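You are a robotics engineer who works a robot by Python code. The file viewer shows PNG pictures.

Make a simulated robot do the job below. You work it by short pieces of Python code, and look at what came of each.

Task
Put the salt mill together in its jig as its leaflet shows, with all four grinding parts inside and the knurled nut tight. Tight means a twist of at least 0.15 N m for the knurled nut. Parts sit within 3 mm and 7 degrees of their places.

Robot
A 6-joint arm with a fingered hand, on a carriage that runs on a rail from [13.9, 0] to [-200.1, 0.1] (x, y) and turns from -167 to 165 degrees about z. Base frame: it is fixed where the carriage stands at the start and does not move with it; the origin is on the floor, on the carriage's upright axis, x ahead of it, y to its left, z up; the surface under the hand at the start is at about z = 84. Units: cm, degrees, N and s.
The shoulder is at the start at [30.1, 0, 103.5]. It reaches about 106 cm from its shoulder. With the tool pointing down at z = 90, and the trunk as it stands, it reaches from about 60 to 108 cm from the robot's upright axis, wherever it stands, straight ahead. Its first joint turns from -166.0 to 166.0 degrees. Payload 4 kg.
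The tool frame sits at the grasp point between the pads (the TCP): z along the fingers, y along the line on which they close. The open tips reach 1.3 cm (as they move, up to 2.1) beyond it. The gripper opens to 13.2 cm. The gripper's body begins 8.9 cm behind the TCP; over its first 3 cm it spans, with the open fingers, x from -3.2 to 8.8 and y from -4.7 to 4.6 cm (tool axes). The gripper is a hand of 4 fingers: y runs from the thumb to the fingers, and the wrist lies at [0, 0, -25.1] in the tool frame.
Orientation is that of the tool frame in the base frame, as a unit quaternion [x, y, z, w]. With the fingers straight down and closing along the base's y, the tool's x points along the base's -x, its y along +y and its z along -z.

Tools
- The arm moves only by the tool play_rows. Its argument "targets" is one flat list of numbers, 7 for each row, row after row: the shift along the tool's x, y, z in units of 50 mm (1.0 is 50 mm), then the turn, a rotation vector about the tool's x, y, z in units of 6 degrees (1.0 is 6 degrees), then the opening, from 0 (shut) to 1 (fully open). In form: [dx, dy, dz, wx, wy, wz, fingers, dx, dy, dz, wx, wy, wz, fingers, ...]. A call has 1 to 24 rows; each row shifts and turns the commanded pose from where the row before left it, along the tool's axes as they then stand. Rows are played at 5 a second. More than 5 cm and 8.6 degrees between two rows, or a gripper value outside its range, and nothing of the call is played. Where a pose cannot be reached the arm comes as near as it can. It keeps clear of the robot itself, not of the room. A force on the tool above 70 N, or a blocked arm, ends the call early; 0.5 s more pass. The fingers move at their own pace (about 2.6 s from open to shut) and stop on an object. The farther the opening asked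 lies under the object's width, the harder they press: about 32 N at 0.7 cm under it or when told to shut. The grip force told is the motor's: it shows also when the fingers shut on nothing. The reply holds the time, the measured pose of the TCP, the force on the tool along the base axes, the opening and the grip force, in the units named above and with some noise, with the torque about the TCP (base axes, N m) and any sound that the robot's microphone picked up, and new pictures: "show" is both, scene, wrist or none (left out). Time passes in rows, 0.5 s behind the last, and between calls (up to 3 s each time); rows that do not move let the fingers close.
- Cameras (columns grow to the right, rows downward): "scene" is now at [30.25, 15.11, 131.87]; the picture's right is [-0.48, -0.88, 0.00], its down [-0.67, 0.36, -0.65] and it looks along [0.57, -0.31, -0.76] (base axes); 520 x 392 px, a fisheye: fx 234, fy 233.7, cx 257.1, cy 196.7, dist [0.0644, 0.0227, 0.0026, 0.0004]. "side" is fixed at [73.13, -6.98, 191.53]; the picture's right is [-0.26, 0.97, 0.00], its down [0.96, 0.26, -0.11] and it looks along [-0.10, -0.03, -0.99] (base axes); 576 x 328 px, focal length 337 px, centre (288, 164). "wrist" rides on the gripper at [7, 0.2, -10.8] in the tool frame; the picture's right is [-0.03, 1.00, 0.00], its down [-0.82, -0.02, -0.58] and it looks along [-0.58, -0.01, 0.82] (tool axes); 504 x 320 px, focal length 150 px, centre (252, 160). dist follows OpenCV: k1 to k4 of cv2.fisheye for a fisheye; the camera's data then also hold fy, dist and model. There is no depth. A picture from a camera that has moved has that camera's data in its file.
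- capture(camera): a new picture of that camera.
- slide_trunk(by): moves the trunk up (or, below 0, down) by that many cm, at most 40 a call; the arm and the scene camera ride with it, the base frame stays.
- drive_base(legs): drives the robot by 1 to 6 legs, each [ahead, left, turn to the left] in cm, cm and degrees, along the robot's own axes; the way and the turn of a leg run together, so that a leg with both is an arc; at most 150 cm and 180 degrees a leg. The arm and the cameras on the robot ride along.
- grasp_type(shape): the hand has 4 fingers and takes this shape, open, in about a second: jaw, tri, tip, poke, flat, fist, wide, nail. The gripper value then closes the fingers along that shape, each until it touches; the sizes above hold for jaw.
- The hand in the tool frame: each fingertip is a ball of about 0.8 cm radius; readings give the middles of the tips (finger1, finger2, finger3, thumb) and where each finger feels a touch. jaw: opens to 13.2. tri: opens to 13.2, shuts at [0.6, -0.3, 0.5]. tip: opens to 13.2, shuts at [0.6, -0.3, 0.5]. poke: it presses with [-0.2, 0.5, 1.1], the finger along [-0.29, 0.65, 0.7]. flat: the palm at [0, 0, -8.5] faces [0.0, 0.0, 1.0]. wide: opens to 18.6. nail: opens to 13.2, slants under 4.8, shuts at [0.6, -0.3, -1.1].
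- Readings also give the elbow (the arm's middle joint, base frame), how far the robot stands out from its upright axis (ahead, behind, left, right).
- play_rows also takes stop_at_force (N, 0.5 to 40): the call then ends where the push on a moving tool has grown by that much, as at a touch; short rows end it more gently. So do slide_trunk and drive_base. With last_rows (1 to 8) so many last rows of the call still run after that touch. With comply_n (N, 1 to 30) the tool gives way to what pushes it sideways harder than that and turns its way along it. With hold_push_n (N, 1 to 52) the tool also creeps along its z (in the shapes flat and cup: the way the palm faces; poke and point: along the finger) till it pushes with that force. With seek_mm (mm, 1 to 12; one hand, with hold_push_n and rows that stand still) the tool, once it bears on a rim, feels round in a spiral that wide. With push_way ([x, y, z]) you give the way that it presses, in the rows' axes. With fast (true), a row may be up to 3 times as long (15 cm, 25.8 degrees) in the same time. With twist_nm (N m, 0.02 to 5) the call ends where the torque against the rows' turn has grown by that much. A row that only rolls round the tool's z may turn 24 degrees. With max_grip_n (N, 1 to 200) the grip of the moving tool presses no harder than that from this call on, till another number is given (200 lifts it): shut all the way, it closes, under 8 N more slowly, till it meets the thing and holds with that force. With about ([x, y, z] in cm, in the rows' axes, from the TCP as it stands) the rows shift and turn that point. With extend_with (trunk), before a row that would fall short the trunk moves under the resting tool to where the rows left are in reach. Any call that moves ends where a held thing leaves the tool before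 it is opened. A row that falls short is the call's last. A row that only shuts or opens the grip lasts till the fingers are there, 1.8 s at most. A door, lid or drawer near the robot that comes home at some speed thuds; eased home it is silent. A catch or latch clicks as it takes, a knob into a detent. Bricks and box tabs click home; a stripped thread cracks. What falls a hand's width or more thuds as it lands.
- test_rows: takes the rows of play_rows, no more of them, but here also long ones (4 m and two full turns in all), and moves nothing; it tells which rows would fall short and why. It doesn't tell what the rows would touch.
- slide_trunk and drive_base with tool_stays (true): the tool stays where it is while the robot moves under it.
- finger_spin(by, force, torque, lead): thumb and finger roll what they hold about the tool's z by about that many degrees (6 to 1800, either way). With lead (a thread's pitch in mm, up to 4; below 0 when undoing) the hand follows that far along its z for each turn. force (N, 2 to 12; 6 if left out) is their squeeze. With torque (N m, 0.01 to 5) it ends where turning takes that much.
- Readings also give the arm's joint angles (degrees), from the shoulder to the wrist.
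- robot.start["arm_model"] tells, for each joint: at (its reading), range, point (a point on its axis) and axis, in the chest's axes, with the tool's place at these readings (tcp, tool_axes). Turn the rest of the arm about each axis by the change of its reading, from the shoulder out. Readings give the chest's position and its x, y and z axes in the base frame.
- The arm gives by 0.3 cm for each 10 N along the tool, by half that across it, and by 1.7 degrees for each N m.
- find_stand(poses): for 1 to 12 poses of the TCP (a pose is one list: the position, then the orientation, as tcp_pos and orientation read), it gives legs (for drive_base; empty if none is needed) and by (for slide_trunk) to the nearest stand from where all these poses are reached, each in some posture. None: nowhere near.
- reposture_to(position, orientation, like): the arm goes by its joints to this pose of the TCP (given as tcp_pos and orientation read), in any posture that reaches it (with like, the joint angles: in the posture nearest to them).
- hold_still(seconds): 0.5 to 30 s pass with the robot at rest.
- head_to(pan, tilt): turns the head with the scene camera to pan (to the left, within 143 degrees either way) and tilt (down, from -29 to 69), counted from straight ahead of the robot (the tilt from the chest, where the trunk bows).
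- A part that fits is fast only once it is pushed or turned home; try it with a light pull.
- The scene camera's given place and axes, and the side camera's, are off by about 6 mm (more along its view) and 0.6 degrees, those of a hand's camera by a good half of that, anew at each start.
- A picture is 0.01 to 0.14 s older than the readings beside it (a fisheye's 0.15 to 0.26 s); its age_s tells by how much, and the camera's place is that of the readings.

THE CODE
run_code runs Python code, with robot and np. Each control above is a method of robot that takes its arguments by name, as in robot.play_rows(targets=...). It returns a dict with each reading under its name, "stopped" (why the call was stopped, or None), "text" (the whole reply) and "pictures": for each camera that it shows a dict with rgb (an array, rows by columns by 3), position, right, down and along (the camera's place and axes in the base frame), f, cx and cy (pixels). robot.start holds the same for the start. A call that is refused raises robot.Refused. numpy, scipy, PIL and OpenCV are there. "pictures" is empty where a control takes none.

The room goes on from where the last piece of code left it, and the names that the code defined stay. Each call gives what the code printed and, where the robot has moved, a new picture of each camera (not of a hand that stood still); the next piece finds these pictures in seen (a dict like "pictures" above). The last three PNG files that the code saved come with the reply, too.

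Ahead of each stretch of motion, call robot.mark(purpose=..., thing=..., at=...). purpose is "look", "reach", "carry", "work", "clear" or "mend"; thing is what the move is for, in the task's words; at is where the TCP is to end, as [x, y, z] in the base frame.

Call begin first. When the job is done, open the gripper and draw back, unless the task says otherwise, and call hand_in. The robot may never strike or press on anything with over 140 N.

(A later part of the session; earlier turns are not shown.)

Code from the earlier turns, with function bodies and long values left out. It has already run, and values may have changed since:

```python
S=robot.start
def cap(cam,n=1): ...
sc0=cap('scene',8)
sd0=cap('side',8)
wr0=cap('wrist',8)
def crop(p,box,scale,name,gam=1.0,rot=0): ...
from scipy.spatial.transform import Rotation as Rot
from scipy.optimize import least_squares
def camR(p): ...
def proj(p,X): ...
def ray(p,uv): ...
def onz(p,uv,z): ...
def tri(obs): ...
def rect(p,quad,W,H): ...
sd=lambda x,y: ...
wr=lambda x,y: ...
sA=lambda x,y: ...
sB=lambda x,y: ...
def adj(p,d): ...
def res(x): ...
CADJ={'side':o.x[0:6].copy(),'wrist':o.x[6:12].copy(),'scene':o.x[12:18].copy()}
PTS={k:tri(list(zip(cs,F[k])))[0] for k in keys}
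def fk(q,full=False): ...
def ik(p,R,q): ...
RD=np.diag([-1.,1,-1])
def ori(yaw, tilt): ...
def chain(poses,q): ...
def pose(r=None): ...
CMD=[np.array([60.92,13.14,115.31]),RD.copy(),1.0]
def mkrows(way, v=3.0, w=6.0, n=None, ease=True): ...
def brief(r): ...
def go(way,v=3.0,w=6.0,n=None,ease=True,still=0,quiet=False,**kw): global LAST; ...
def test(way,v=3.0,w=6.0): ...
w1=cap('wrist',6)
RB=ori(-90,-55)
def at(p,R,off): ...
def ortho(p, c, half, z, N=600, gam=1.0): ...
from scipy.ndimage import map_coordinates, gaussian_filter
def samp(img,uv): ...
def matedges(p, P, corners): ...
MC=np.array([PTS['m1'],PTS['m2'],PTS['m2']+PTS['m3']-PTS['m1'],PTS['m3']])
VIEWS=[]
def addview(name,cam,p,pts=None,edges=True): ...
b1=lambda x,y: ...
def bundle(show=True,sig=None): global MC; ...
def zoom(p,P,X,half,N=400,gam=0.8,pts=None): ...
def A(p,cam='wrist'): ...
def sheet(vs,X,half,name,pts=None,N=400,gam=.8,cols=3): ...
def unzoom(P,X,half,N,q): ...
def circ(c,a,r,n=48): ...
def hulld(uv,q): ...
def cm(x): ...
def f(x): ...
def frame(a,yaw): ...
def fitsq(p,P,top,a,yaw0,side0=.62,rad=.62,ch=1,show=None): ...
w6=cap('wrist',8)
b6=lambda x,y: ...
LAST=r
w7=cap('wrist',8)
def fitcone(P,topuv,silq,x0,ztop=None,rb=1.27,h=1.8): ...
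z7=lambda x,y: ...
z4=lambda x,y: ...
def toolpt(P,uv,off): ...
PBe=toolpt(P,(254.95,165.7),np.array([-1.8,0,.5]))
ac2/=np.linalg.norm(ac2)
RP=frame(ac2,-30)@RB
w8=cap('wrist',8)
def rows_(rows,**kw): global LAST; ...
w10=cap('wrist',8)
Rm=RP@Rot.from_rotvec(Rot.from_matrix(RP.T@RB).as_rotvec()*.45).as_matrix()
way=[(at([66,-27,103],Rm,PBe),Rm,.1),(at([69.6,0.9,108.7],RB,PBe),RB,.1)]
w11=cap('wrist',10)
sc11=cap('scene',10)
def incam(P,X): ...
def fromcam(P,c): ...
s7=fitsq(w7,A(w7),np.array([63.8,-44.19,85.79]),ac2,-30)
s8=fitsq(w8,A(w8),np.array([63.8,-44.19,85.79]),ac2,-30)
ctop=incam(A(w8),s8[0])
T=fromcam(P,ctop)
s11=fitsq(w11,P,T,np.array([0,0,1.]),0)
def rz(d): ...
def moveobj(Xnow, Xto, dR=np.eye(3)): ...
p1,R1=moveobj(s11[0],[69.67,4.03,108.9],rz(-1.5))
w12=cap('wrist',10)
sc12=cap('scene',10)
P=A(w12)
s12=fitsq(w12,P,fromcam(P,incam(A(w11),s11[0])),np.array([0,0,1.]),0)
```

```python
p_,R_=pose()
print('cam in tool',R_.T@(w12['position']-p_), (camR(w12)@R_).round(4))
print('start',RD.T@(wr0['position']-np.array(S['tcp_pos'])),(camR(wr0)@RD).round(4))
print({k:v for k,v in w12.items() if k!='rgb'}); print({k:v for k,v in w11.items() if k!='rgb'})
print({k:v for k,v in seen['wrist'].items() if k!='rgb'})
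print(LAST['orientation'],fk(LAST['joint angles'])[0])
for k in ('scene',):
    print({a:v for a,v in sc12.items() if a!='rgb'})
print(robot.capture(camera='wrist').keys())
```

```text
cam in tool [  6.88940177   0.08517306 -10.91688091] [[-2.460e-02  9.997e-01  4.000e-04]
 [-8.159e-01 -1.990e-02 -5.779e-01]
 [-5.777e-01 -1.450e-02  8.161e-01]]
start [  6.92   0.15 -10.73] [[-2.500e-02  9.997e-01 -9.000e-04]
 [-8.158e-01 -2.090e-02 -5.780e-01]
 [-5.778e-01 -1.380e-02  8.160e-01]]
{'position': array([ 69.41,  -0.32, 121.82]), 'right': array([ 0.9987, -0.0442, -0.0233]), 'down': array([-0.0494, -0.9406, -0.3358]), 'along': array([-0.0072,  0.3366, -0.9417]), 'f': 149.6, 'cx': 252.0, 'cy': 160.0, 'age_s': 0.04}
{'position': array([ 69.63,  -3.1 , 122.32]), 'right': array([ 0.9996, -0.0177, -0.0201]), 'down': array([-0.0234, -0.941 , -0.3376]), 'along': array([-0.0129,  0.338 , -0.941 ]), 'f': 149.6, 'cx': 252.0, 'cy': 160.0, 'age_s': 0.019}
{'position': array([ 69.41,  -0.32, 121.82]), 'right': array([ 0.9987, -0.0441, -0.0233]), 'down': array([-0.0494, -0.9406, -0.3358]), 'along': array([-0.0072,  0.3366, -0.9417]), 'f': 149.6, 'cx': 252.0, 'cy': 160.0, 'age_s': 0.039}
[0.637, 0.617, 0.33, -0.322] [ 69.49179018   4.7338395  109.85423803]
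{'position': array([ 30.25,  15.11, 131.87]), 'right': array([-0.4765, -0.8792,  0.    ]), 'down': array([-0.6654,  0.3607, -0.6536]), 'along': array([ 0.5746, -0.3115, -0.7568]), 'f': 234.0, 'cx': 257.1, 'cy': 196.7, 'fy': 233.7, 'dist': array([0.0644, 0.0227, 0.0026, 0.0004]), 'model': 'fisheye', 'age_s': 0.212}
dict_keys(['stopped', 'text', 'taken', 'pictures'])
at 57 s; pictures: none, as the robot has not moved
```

```python
def blob(p,uv,r=3,sign=1,ch=2):
    a=p['rgb'][...,ch].astype(float)*sign; u=np.array(uv,float)
    for _ in range(4):
        j,i=int(u[0]),int(u[1]); J,I=np.meshgrid(np.arange(j-r-1,j+r+2),np.arange(i-r-1,i+r+2)); d=np.hypot(J+.5-u[0],I+.5-u[1])
        z=a[I,J]; bg=np.median(z[(d>r-.3)&(d<r+1.2)]); w=np.clip(z-bg-.15*(z[d<r].max()-bg),0,None)*np.clip(r+.5-d,0,1)
        u=np.array([(w*(J+.5)).sum(),(w*(I+.5)).sum()])/w.sum()
    return u
def V(n): return [v for v in VIEWS if v['name']==n][0]
for n,uv in (('w6',b6(466,919)),('w11',b6(480,944)),('w12',(257,219.4))):
    V(n)['pts']['s1']=blob(V(n)['p'],uv); print(n,V(n)['pts']['s1'].round(2))
for n in ('w6','w11','w12'):
    p=V(n)['p']; u=proj(A(p),PTS['body'])[0]; V(n)['pts']['body']=blob(p,u,7,-1,0); print(u.round(2),V(n)['pts']['body'].round(2))
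    # far marker: hole in the red ring on the other table
for n,uv in (('w6',(222,40.5)),('w11',(221.5,37.5)),('w12',(216.5,42))):
    V(n)['pts']['far']=blob(V(n)['p'],uv,3,-1,0); print(V(n)['pts']['far'].round(2))
PTS['far']=onz(A(w6),V('w6')['pts']['far'],86)
import inspect
def bundle(show=True):
    global MC
    names=sorted({k for v in VIEWS for k in v['pts'] if sum(k in u['pts'] for u in VIEWS)>1})
    for k in names:
        if k not in PTS: PTS[k]=tri([(adj(v['p'],CADJ[v['cam']]),v['pts'][k]) for v in VIEWS if k in v['pts']])[0]
    cn=['side','wrist','scene']; wv=[v for v in VIEWS if v['cam']=='wrist']; nw=len(wv)
    def unpack(x):
        return {c:x[6*i:6*i+6] for i,c in enumerate(cn)},np.c_[x[18:26].reshape(4,2),np.full(4,x[26])],x[27:27+6*nw].reshape(-1,6),x[27+6*nw:].reshape(-1,3)
    def f(x,rep=False):
        ca,mc,dv,P=unpack(x); r=[]; iw=0
        for v in VIEWS:
            d=ca[v['cam']]
            if v['cam']=='wrist': d=d+dv[iw]; iw+=1
            C=adj(v['p'],d); ks=[k for k in v['pts'] if k in names]; e1=np.zeros((0,2)); e2=np.zeros(0)
            if ks:
                e1=proj(C,P[[names.index(k) for k in ks]])-np.array([v['pts'][k] for k in ks]); r.append(e1.ravel()/.25)
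            if v['edges']:
                E=np.array([e for e,_ in v['edges']])
                if 'rays' not in v: v['rays']=np.array([camR(v['p'])@ray(v['p'],u) for _,u in v['edges']])
                D=v['rays']@camR(C); N=np.cross(mc[E]-C['position'],mc[(E+1)%4]-C['position']); N/=np.linalg.norm(N,axis=1)[:,None]
                e2=(D*N).sum(1)*C['f']; r.append(e2/.8)
            if rep: print(v['name'],dv[iw-1].round(2) if v['cam']=='wrist' else '',np.sqrt((e2**2).mean()).round(2) if len(e2) else None,{k:tuple(e.round(1).tolist()) for k,e in zip(ks,e1) if np.abs(e).max()>.35})
        for c in cn:
            s=.55 if c=='wrist' else 1; r.append(ca[c]/(np.array([.35,.35,.6,.4,.4,.4])*s))
        r.append((dv/np.array([.08,.08,.08,.15,.15,.15])).ravel())
        return np.concatenate(r)
    x0=np.r_[np.concatenate([CADJ[c] for c in cn]),MC[:,:2].ravel(),MC[:,2].mean(),np.concatenate([v['p'].get('dv',np.zeros(6)) for v in wv]),np.concatenate([PTS[k] for k in names])]
    o=least_squares(f,x0,loss='soft_l1',max_nfev=15); ca,mc,dv,P=unpack(o.x)
    CADJ.update({c:ca[c].copy() for c in cn}); MC=mc
    for v,d in zip(wv,dv): v['p']['dv']=d.copy()
    for k,X in zip(names,P): PTS[k]=X
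    if show:
        f(o.x,True)
        for c in cn: print(c,CADJ[c].round(2))
        print(MC.round(2)); print({k:PTS[k].round(2).tolist() for k in names})
def A(p,cam='wrist'): return adj(p,CADJ[cam]+p.get('dv',0))
V('w11')['pts']['h11']=s11[4]; V('w12')['pts']['h12']=s12[4]
addview('sc11','scene',sc11,{'h11':blob(sc11,(225.25,110.4),2,-1,1)},False); addview('sc12','scene',sc12,{'h12':blob(sc12,(211.06,116.9),2,-1,1)},False)
bundle()
```

```text
w6 [254.43 203.6 ]
w11 [255.58 205.88]
w12 [257.08 219.36]
[235.96  86.27] [236.08  87.37]
[236.16  84.14] [236.38  84.43]
[234.08  92.85] [233.66  94.27]
[221.3   39.88]
[221.26  36.51]
[216.61  41.24]
sc11 0
sc12 0
sd0  0.23 {}
w0 [-0.05  0.03  0.01 -0.09  0.09 -0.02] 0.13 {'j1': (0.1, 0.4), 'j3': (-0.4, -0.1)}
sc0  0.09 {'j2': (-0.7, 0.0), 'j4': (0.5, -0.2), 'tip': (-0.6, 0.1), 'spring': (0.6, -0.1)}
w1 [-0.01 -0.02 -0.03 -0.06  0.01  0.09] 0.19 {'foot': (-0.7, -0.2)}
w2 [ 0.05 -0.01 -0.   -0.01 -0.04 -0.04] 0.09 {}
w3 [ 0.02  0.06 -0.04 -0.01 -0.08 -0.03] 0.11 {}
sc3  0.1 {}
w4 [-0.01  0.1  -0.01  0.08  0.02  0.03] 0.08 {}
w6 [-0.02 -0.01 -0.   -0.08  0.02  0.01] 0.08 {}
w7 [ 0.02 -0.04  0.08  0.02 -0.08 -0.04] 0.11 {}
w8 [-0.01  0.02  0.03  0.12 -0.01 -0.03] 0.1 {}
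w10 [-0.07 -0.07  0.02 -0.01  0.09  0.03] 0.27 {}
w11 [ 0.    0.06 -0.06  0.12  0.09  0.01] 0.1 {}
w12 [ 0.04 -0.11  0.01 -0.   -0.04 -0.02] None {}
sc11  None {'h11': (1.6, 0.1)}
sc12  None {}
side [ 0.29 -0.15 -0.24  0.2   0.26  0.11]
wrist [-0.12  0.14  0.12  0.11  0.09 -0.06]
scene [ 0.17  0.21  0.48 -0.14  0.14  0.44]
[[ 56.77 -43.33  84.01]
 [ 56.42 -10.19  84.01]
 [ 84.43  -9.85  84.01]
 [ 84.83 -42.93  84.01]]
{'body': [66.07, 22.4, 97.82], 'cone': [64.17, -43.43, 84.94], 'conetop': [64.19, -43.68, 85.61], 'far': [58.49, 57.72, 86.02], 'foot': [69.57, 3.89, 86.16], 'h11': [69.59, 0.78, 110.11], 'h12': [69.51, 3.97, 108.92], 'head': [91.03, 6.99, 88.92], 'j1': [64.12, -2.94, 84.83], 'j2': [64.07, 10.84, 84.94], 'j3': [74.85, 10.86, 84.94], 'j4': [74.88, -2.97, 84.92], 'nut': [52.94, -24.24, 84.83], 'ring': [81.37, -1.88, 85.78], 's1': [69.51, -1.67, 85.07], 's2': [69.45, 9.52, 85.1], 'spring': [52.91, -43.26, 84.51], 'tip': [69.55, 3.94, 106.63]}
at 57 s; pictures: none, as the robot has not moved
```

```python
V('sc11')['pts']['h11']=np.array([225.25,110.4]); V('sc12')['pts']['h12']=np.array([211.06,116.9])
bundle(False); print({k:PTS[k].round(2) for k in('h11','h12','tip','foot')})
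d=(PTS['tip']-PTS['h12'])*[1,1,0]; print(d)
assert np.abs(d).max()<0.1
R1=rz(0.8)@CMD[1]
p1,R1=moveobj(PTS['h12'],PTS['h12']+d*.7+[0,0,-.3],rz(0.8))
r=go([(p1,R1,.1),(p1+[0,0,-1.9],R1,.1)],v=0.2,ease=False,stop_at_force=1.5)
w13=cap('wrist',8); sc13=cap('scene',8)
crop(w13,(212,135,302,225),11,'a.png',0.8)
crop(sc13,(190,100,250,160),16,'b.png',0.8)
```

```text
{'h11': array([ 69.58,   0.94, 109.47]), 'h12': array([ 69.51,   3.95, 108.92]), 'tip': array([ 69.55,   3.93, 106.64]), 'foot': array([69.56,  3.89, 86.18])}
[ 0.0387785  -0.01918087 -0.        ]
{'stopped': None, 'time': 61.6, 'tcp_pos': [69.58, 4.66, 107.64], 'contact_force': [-0.1, 0.2, -0.9], 'torque': [-0.03, -0.01, 0.01], 'width': 1.93, 'grasp_force': 5.1, 'fingertips': [[1.8, 1.0, 0.18], [-1.85, 1.99, 0.53], [-1.81, -1.94, 0.53], [1.85, -1.2, 0.38]], 'joint angles': [22.1, 10.7, 0.0, 121.7, 50.7, 80.4, -45.4]}
   > touch: [-, [-1.88, 1.46, 0.37], [-1.93, -1.29, 0.35], -]
   > joints allow a turn about the tool's z of: [210.0, -120.0]
   err [ 0.2  -0.07 -0.15] [-0.09  0.27 -0.17]
at 63 s; pictures: scene, wrist, side, a.png, b.png
```

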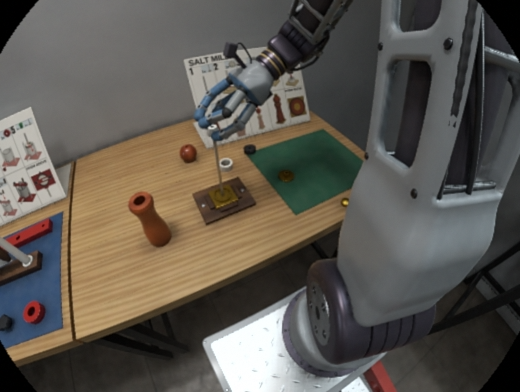

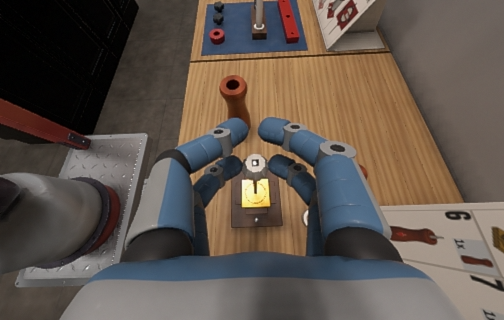

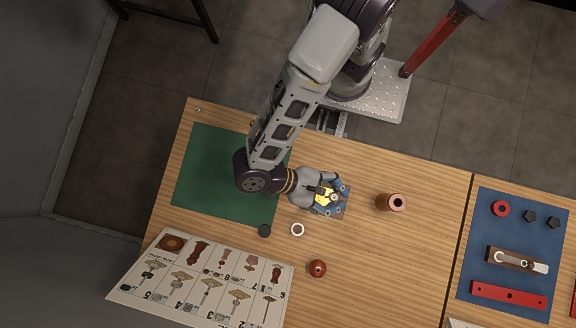

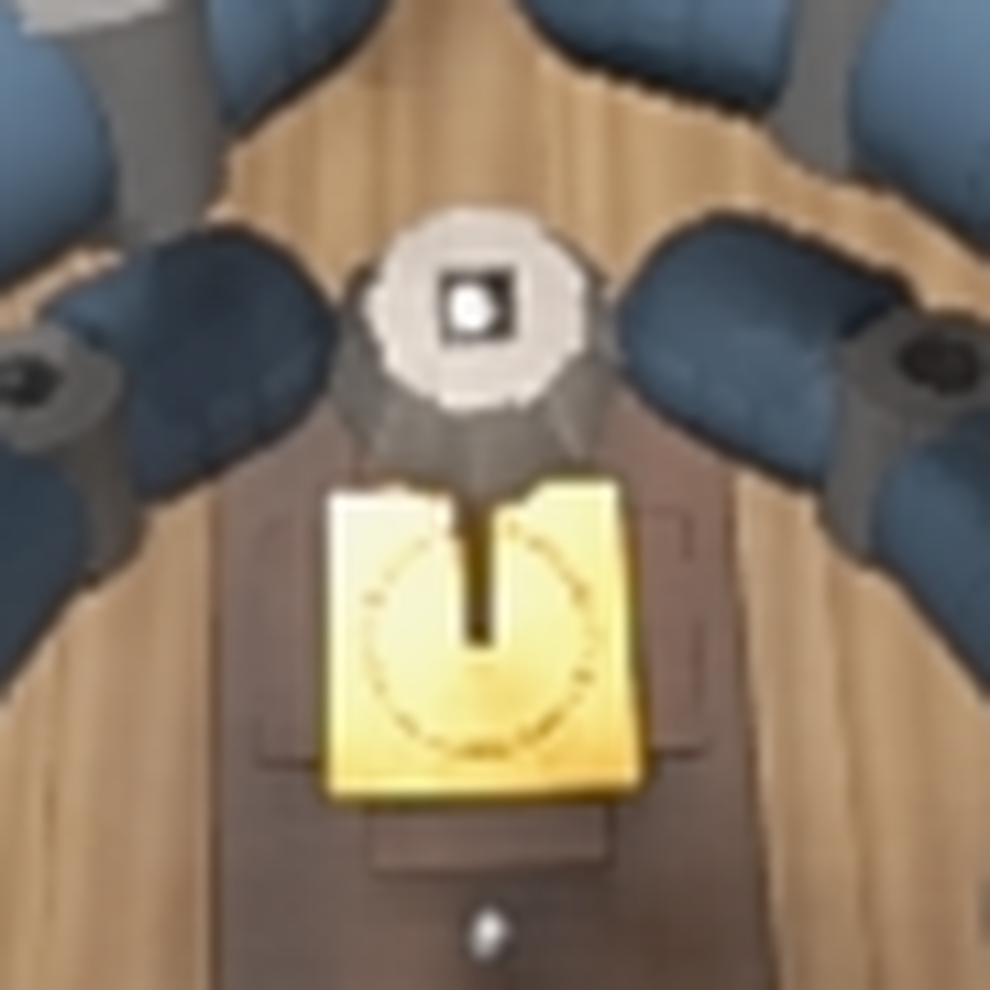

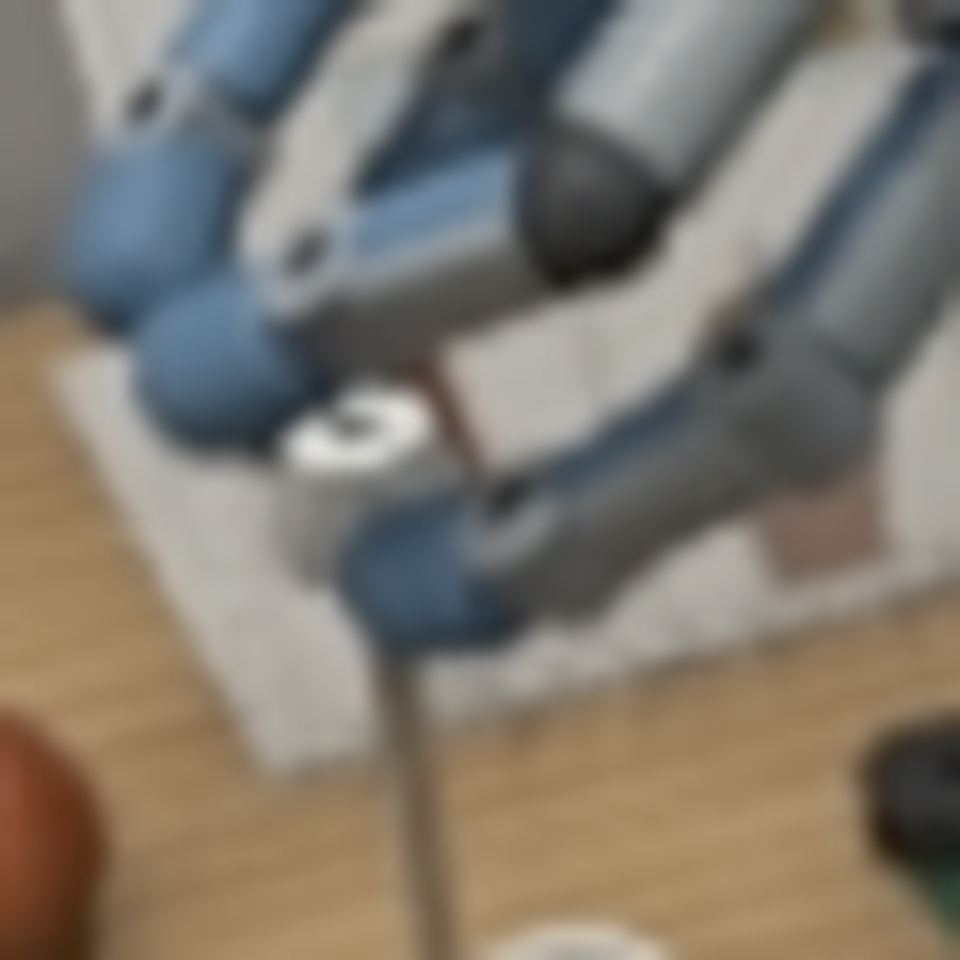

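```python
p0=CMD[0].copy(); R1=CMD[1].copy()
def steps(dl,g=None,R=None,**kw):
    # base-frame shifts, one per row
    global LAST
    g=CMD[2] if g is None else g; G=np.broadcast_to(g,(len(dl),))
    rows=[np.r_[CMD[1].T@np.array(d,float)/5,0,0,0,gg] for d,gg in zip(dl,G)]
    r=robot.play_rows(targets=[float(x) for x in np.ravel(rows)],**kw); LAST=r; brief(r)
    CMD[2]=float(G[-1]); CMD[0]=CMD[0]+np.sum(dl,0)
    print('   err',(pose(r)[0]-CMD[0]).round(2))
    if r['stopped']: CMD[0]=pose(r)[0]
    return r
r=steps([[-.05,0,-.15]]+[[0,0,-.2]]*4+[[0,0,-.4]]*2+[[0,0,-.5]]*12,stop_at_force=2.0)
w14=cap('wrist',6); sc14=cap('scene',6)
crop(w14,(202,115,312,245),8,'a.png',0.8)
crop(sc14,(180,100,280,220),8,'b.png',0.8)
```

```text
{'stopped': None, 'time': 69.5, 'tcp_pos': [69.37, 4.7, 99.83], 'contact_force': [0.3, -0.5, -0.2], 'torque': [0.03, -0.01, -0.01], 'width': 1.93, 'grasp_force': 5.3, 'fingertips': [[1.8, 1.0, 0.18], [-1.85, 1.99, 0.53], [-1.81, -1.94, 0.53], [1.85, -1.2, 0.38]], 'joint angles': [22.1, 18.2, 0.0, 126.2, 53.0, 72.9, -55.1]}
   > touch: [-, [-1.86, 1.38, 0.55], [-1.96, -1.22, 0.36], -]
   > joints allow a turn about the tool's z of: [220.0, -110.0]
   err [ 0.04 -0.03 -0.21]
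at 71 s; pictures: scene, wrist, side, a.png, b.png
```

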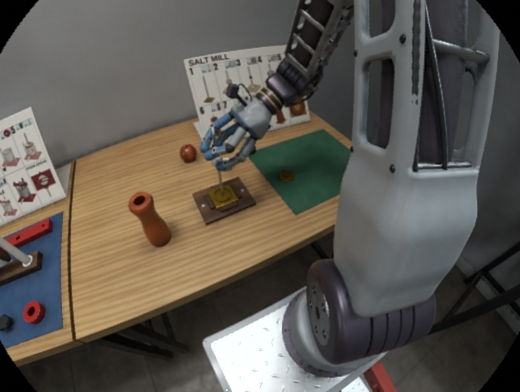

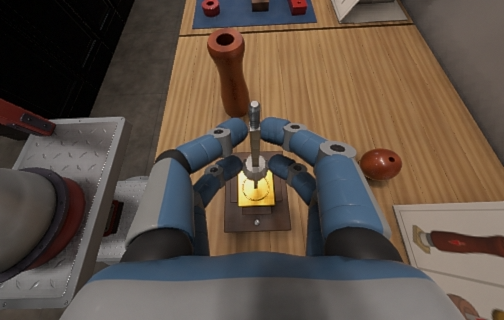

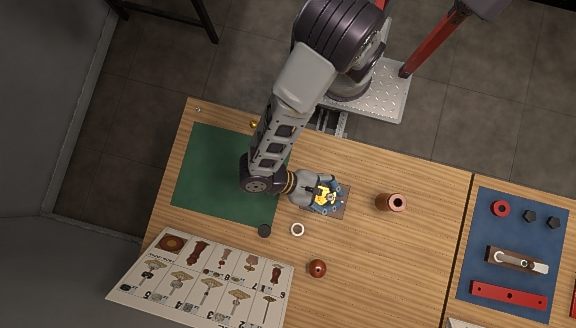

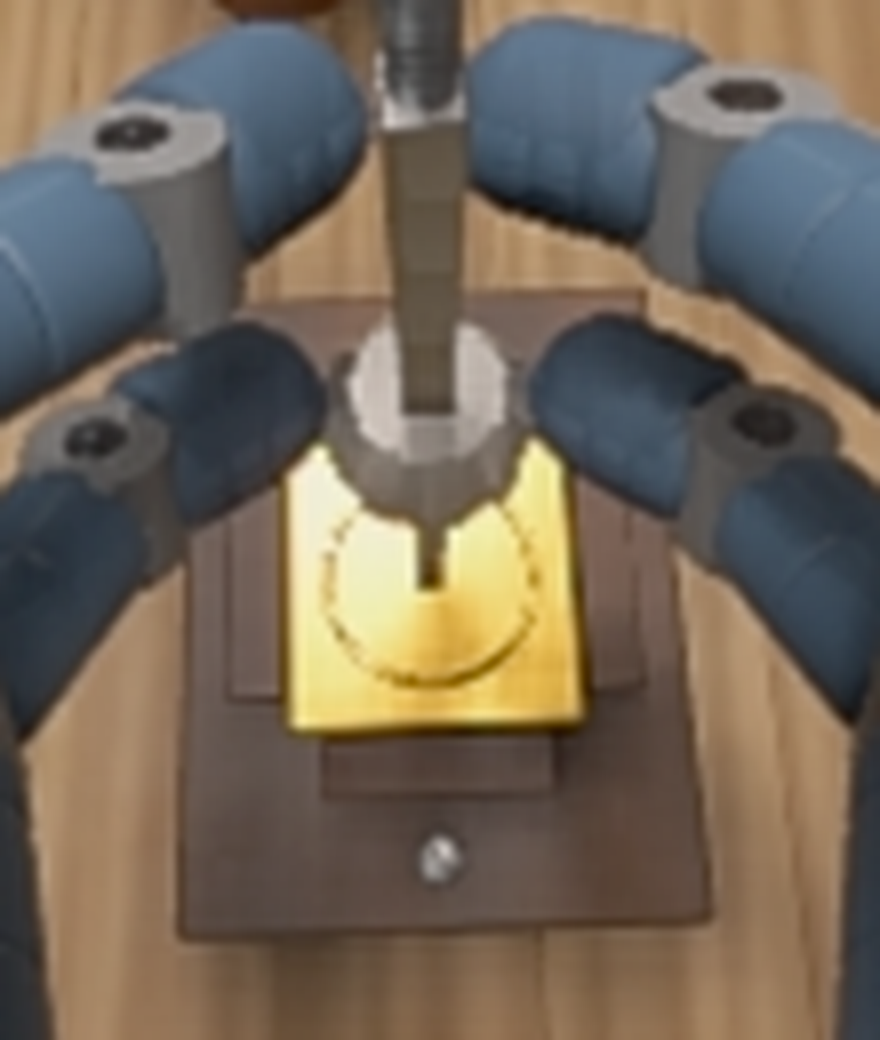

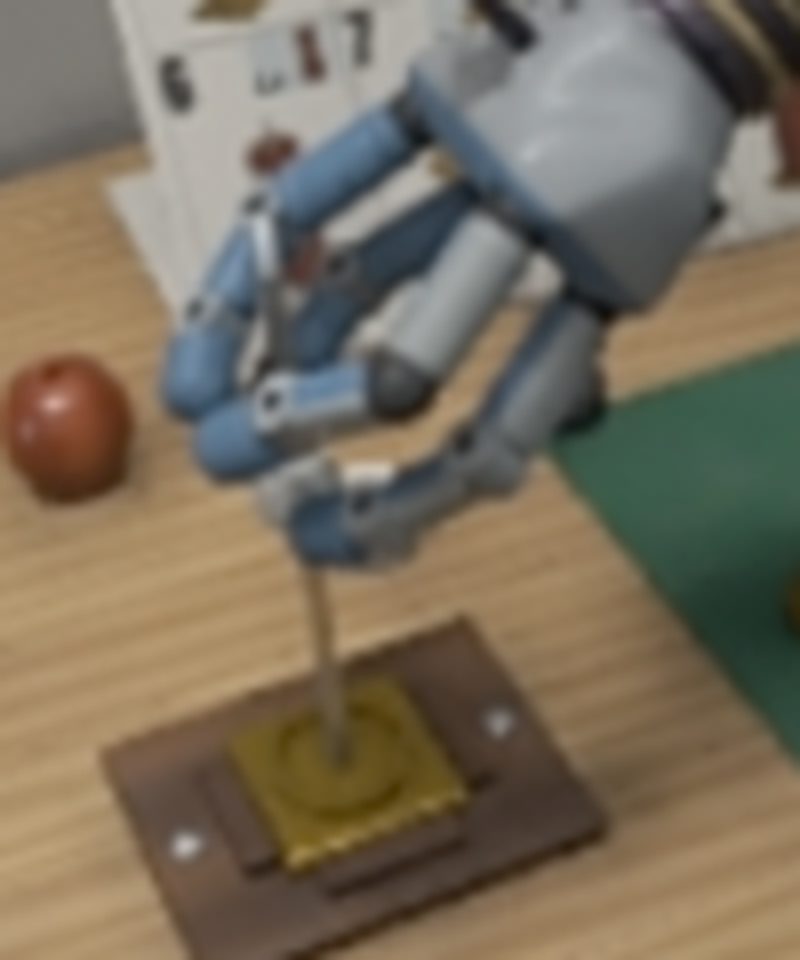

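```python
r=steps([[0,0,-.8]]*12+[[0,0,-.4]]+[[0,0,-.2]]*8,stop_at_force=2.0)
w15=cap('wrist',6); sc15=cap('scene',6)
crop(w15,(202,115,312,245),8,'a.png',0.8)
crop(sc15,(180,130,280,230),9,'b.png',0.8)
```

```text
{'stopped': "stopped in row 18: the force on the tool changed by as much as was asked; the commanded pose now lies on the row's line, as far along as the tool got", 'time': 78.5, 'tcp_pos': [69.33, 4.67, 89.2], 'contact_force': [0.7, -0.4, 0.5], 'torque': [-0.01, 0.04, 0.02], 'width': 1.93, 'grasp_force': 4.7, 'fingertips': [[1.8, 1.0, 0.18], [-1.85, 1.99, 0.53], [-1.81, -1.94, 0.53], [1.85, -1.2, 0.38]], 'joint angles': [22.2, 31.4, 0.0, 128.6, 58.0, 64.1, -68.9]}
   > touch: [-, [-1.88, 1.48, 0.53], [-2.01, -1.61, 0.51], -]
   > joints allow a turn about the tool's z of: [240.0, -100.0]
   > stopped in row 18: the force on the tool changed by as much as was asked; the commanded pose now lies on the row's line, as far along as the tool got
   err [-0.   -0.06  0.76]
at 80 s; pictures: scene, wrist, side, a.png, b.png
```

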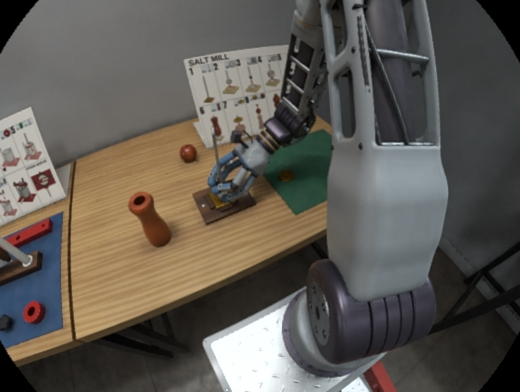

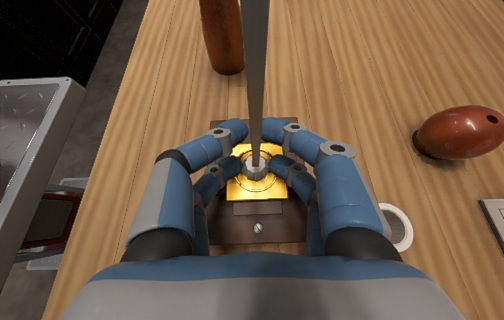

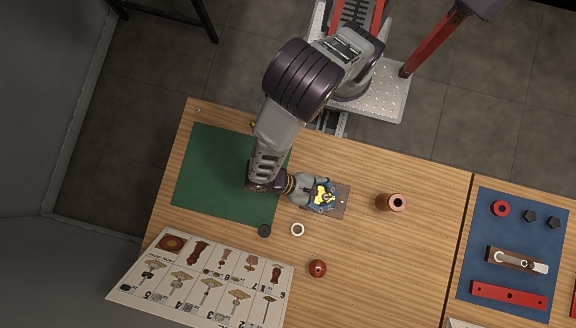

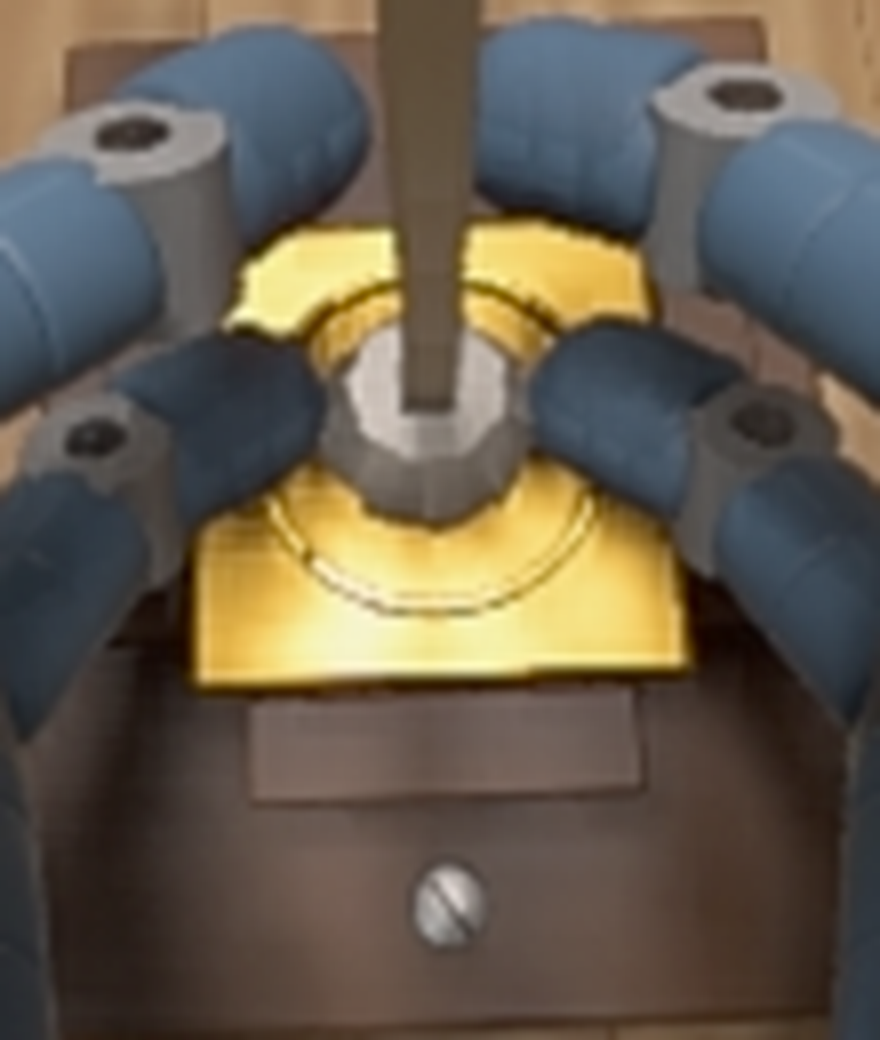

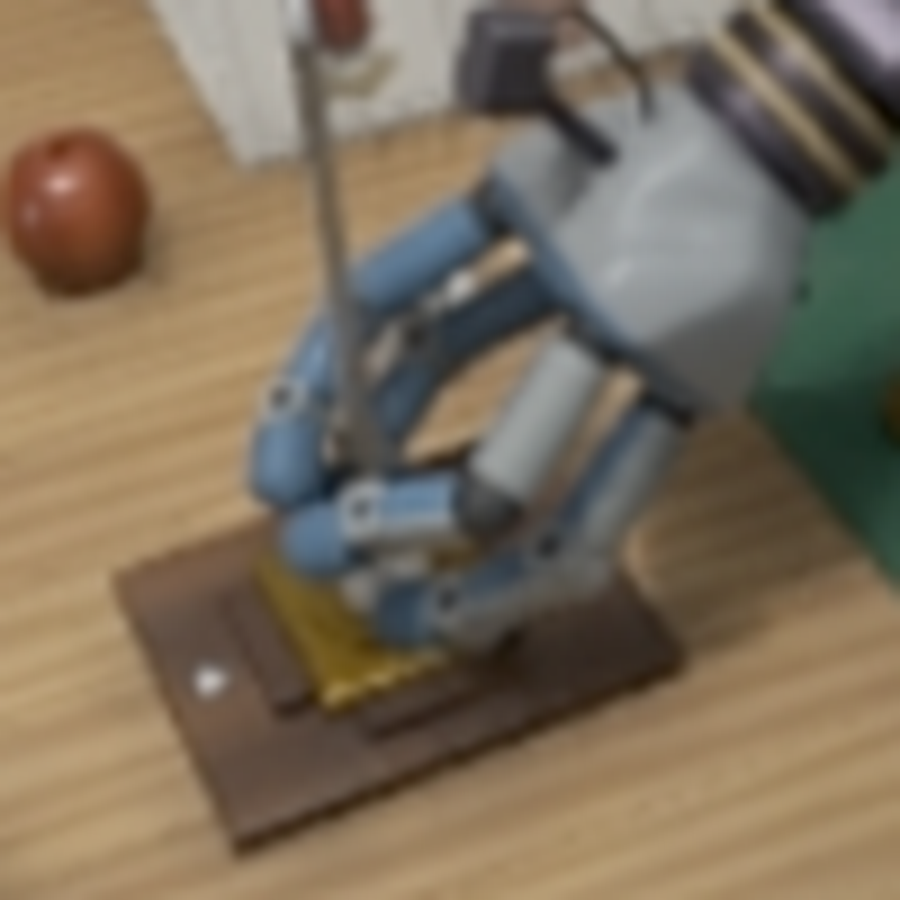

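```python
SEAT_CONE=CMD[0].copy()
robot.mark(purpose='clear',thing='grinding cone',at=(CMD[0]+[0,-6,3]).round(1).tolist())
r=rows_([[0,0,0,0,0,0,.27]])
c0=CMD[0].copy()
r=go([(c0+[0,-.6,.8],CMD[1],.27),(c0+[0,-6,3],CMD[1],.27)],v=2.0,quiet=True)
w16=cap('wrist',6); sc16=cap('scene',6)
crop(w16,(202,70,312,200),8,'a.png',0.8)
print(r['stopped'],r['tcp_pos'],r['width'])
sheet([(wr0,'wrist'),(w1,'wrist'),(sc0,'scene'),(sd0,'side')],PTS['spring'],1.8,'b.png',N=400,cols=2)
```

```text
{'stopped': None, 'time': 81.2, 'tcp_pos': [69.32, 4.66, 89.19], 'contact_force': [0.0, 0.2, -0.6], 'torque': [0.01, 0.0, -0.01], 'width': 3.62, 'grasp_force': 0.0, 'fingertips': [[1.8, 2.62, 0.52], [-1.79, 2.88, 0.46], [-1.82, -2.51, 0.53], [1.84, -2.5, 0.49]], 'joint angles': [22.2, 31.3, 0.0, 128.6, 58.0, 64.0, -68.9]}
   > mean force: [-0.82, 0.01, 1.98]
   > joints allow a turn about the tool's z of: [240.0, -100.0]
None [69.45, -1.37, 92.28] 3.53
at 83 s; pictures: scene, wrist, side, a.png, b.png
```

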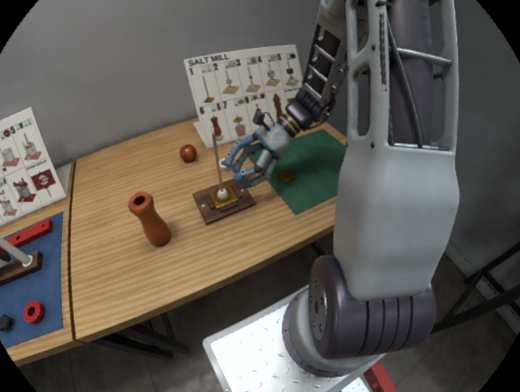

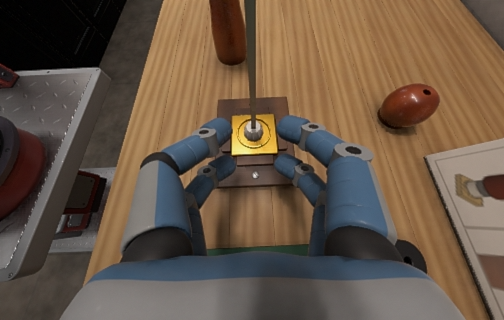

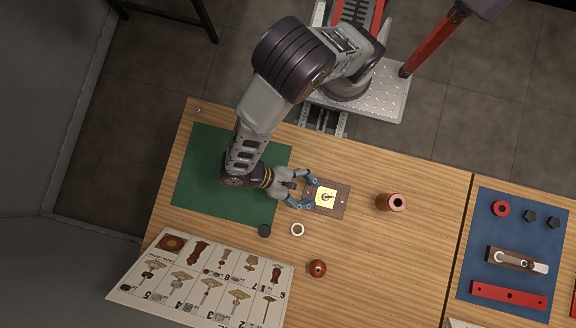

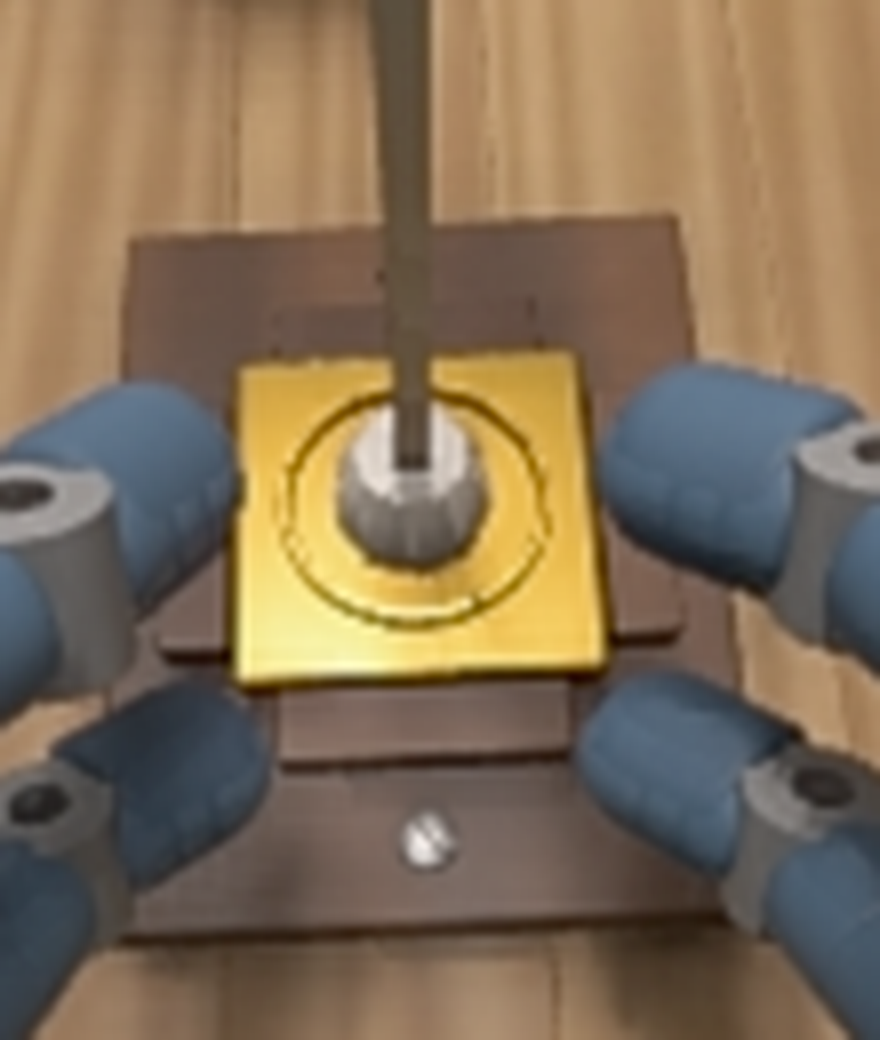

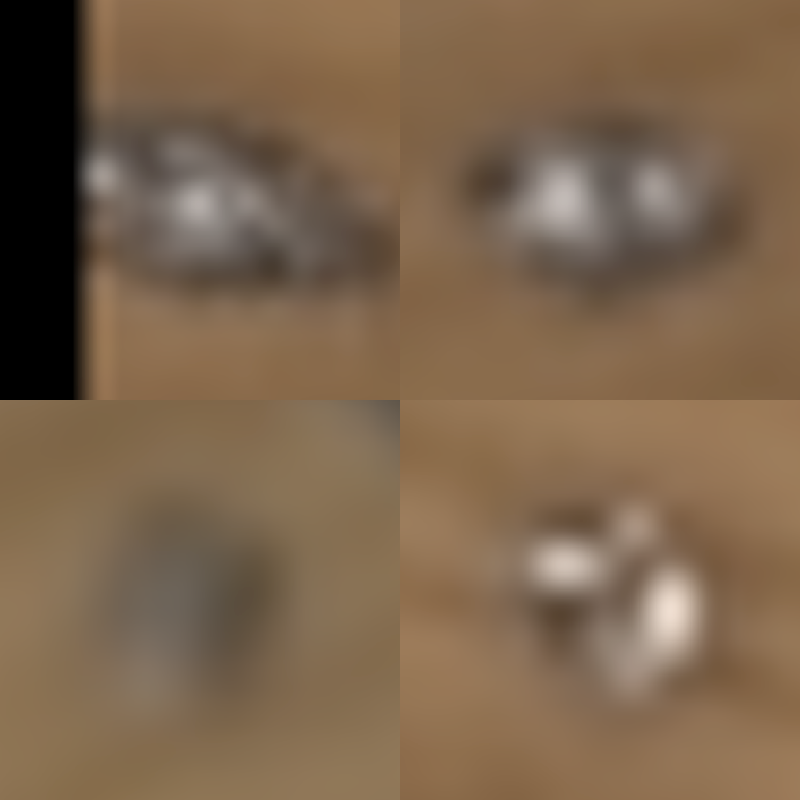

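```python
PBe=toolpt(A(w16),(254.95,165.7),np.array([-1.8,0,.5])); print(PBe)
# pinch point as a ray and distance of the wrist camera
def pinch_world(P): return P['position']+ray(P,(254.95,165.7))*14.33
PBe=np.array([-1.93,0.12,0.40])
sp=np.array([52.91,-43.26,84.8])
robot.mark(purpose='reach',thing='spring',at=at(sp,RB,PBe).round(1).tolist())
r=go([(at([60,-25,93],RB,PBe),RB,.22),(at(sp+[0,0,3.2],RB,PBe),RB,.19)],v=3.2,still=2)
w17=cap('wrist',10)
crop(w17,(227,145,282,200),18,'a.png',0.8)
```

```text
[-1.96181733  0.06927288  0.37762316]
{'stopped': None, 'time': 86.6, 'tcp_pos': [52.82, -42.54, 89.84], 'contact_force': [0.3, 0.6, 1.5], 'torque': [-0.01, -0.01, 0.0], 'width': 2.46, 'grasp_force': 0.0, 'fingertips': [[1.85, 2.07, 0.52], [-1.8, 2.03, 0.63], [-1.76, -2.06, 0.46], [1.84, -2.06, 0.53]], 'joint angles': [70.3, 52.6, 0.0, 78.6, 16.5, 101.7, -74.8]}
   > mean force: [0.08, 0.21, -0.04]
   > joints allow a turn about the tool's z of: [240.0, -90.0]
   err [ 0.03 -0.06  0.03] [ 0.09  0.15 -0.29]
at 87 s; pictures: scene, wrist, side, a.png
```

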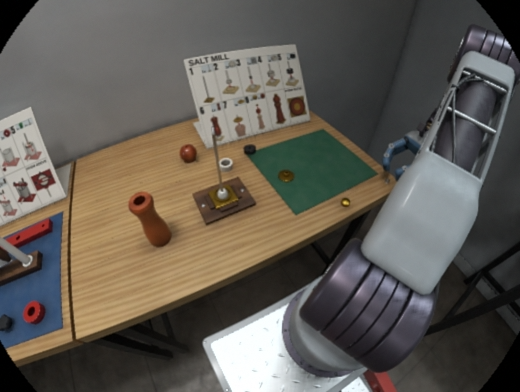

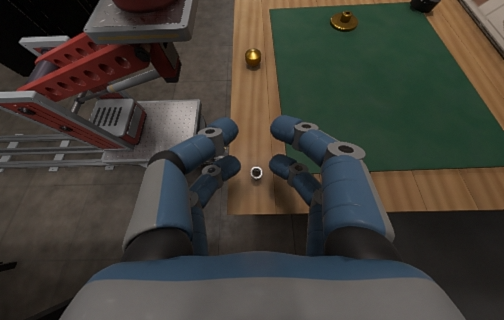

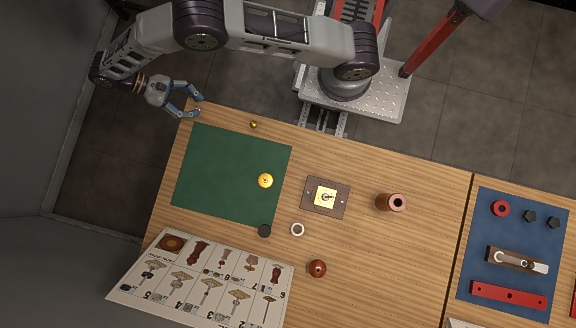

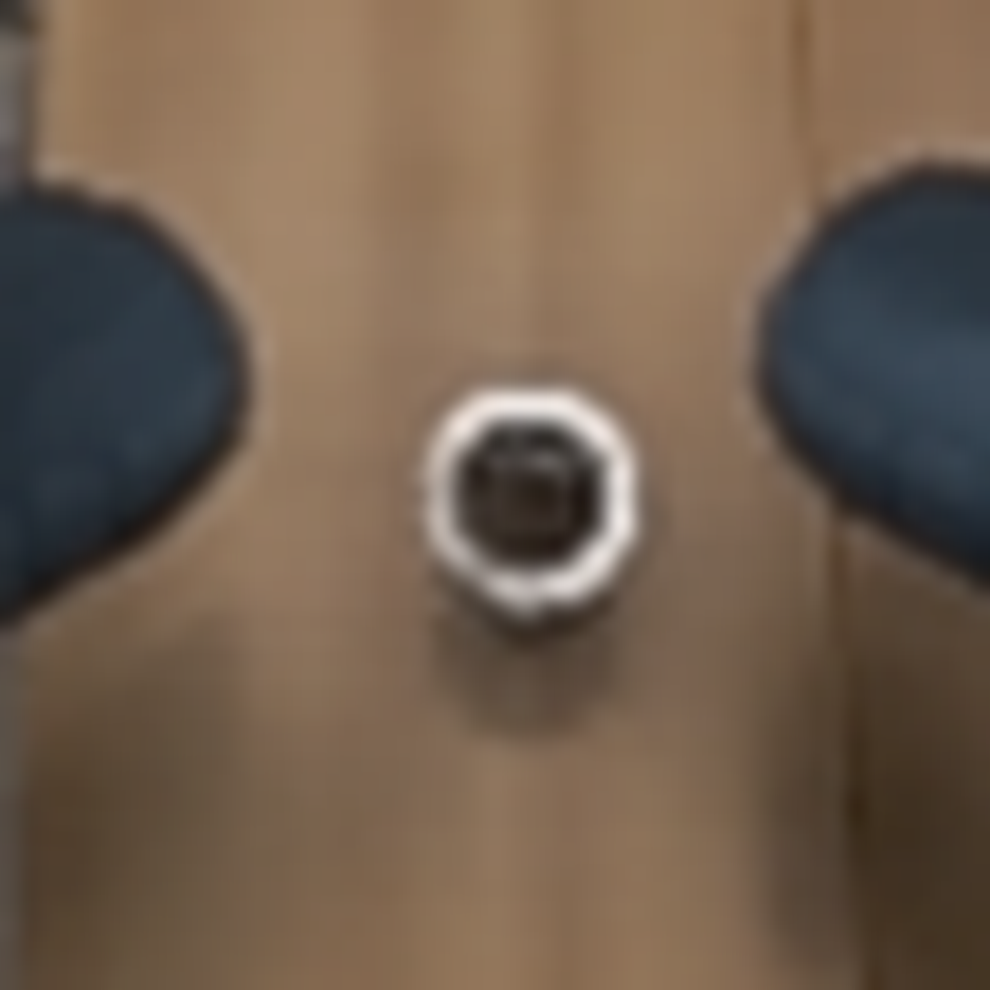

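```python
def fitring(p,P,top,ro,ri,a=(0,0,1),ch=2,pad=.15):
    # bright or dark annulus in the plane of the top face
    top=np.array(top,float); u=proj(P,top)[0]; R=int(np.ceil((ro+pad)*P['f']/((top-P['position'])@P['along'])*1.15))+1
    i0,j0=int(u[1])-R-1,int(u[0])-R-1; n=2*R+3; ss=4
    I=p['rgb'][i0:i0+n,j0:j0+n,ch].astype(float)
    t=(np.arange(n*ss)+.5)/ss; U,V_=np.meshgrid(j0+t,i0+t)
    D=np.stack([(U-P['cx'])/P['f'],(V_-P['cy'])/P['f'],np.ones_like(U)],-1)@camR(P)
    Fm=frame(a,0); X=(P['position']+D*(((top-P['position'])@Fm[:,2])/(D@Fm[:,2]))[...,None]-top)@Fm
    dn=lambda z:z.reshape(n,ss,n,ss).mean((1,3)); rr=np.hypot(dn(X[...,0]),dn(X[...,1])); m=(rr<ro+pad)&(rr>ri-pad-.1)
    def mod(x):
        xx,yy=X[...,0]-x[0],X[...,1]-x[1]; r=np.hypot(xx,yy); o_=np.clip((r-x[2])/.03+.5,0,1); i_=np.clip((x[3]-r)/.03+.5,0,1)
        return dn(gaussian_filter(o_*(x[4]+x[7]*xx+x[8]*yy)+i_*(x[5]+x[9]*xx+x[10]*yy)+(1-o_-i_)*x[6],.3*ss))
    o=least_squares(lambda x:(mod(x)-I)[m],[0,0,ro,ri,np.median(I[m&(rr>ro)]),np.median(I[m&(rr<ri)]),np.median(I[(rr<ro)&(rr>ri)]),0,0,0,0],x_scale=[.1]*4+[50]*7)
    c=top+Fm@np.r_[o.x[:2],0]; return c,o.x[2:4].round(3),np.sqrt((o.fun**2).mean()).round(1),proj(P,c)[0]
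addview('w17','wrist',w17,{}); bundle(False)
P=A(w17); s17=fitring(w17,P,onz(P,(256.4,172.6),85.15),.65,.46); print(s17,pinch_world(P))
d=np.r_[s17[0][:2],83.75+0.92]-pinch_world(P); print(d)
c0=CMD[0].copy()
r=go([(c0+d+[0,0,1.2],RB,.19),(c0+d,RB,.19)],v=.55,stop_at_force=2.0)
w18=cap('wrist',10)
crop(w18,(227,140,282,195),18,'a.png',0.8)
```

```text
w17 90
(array([ 52.899582  , -43.18294125,  85.15      ]), array([0.673, 0.514]), np.float64(19.7), array([256.41653345, 172.46298403])) [ 52.74812754 -43.26972968  88.00675081]
[ 0.15145447  0.08678843 -3.33675081]
{'stopped': "stopped in row 9: the force on the tool changed by as much as was asked; the commanded pose now lies on the row's line, as far along as the tool got", 'time': 89.2, 'tcp_pos': [53.07, -42.34, 86.7], 'contact_force': [-0.6, -0.4, 2.2], 'torque': [-0.02, -0.03, -0.01], 'width': 2.46, 'grasp_force': 0.1, 'fingertips': [[1.85, 2.07, 0.52], [-1.82, 2.16, 0.49], [-1.76, -2.06, 0.46], [1.84, -2.06, 0.53]], 'joint angles': [70.0, 55.3, 0.0, 78.5, 16.5, 99.1, -75.4]}
   > touch: [-, [-2.24, 2.01, 1.45], -, -]
   > joints allow a turn about the tool's z of: [240.0, -90.0]
   > stopped in row 9: the force on the tool changed by as much as was asked; the commanded pose now lies on the row's line, as far along as the tool got
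   err [0.13 0.05 0.23] [-0.02  0.11 -0.03]
at 89 s; pictures: scene, wrist, side, a.png
```

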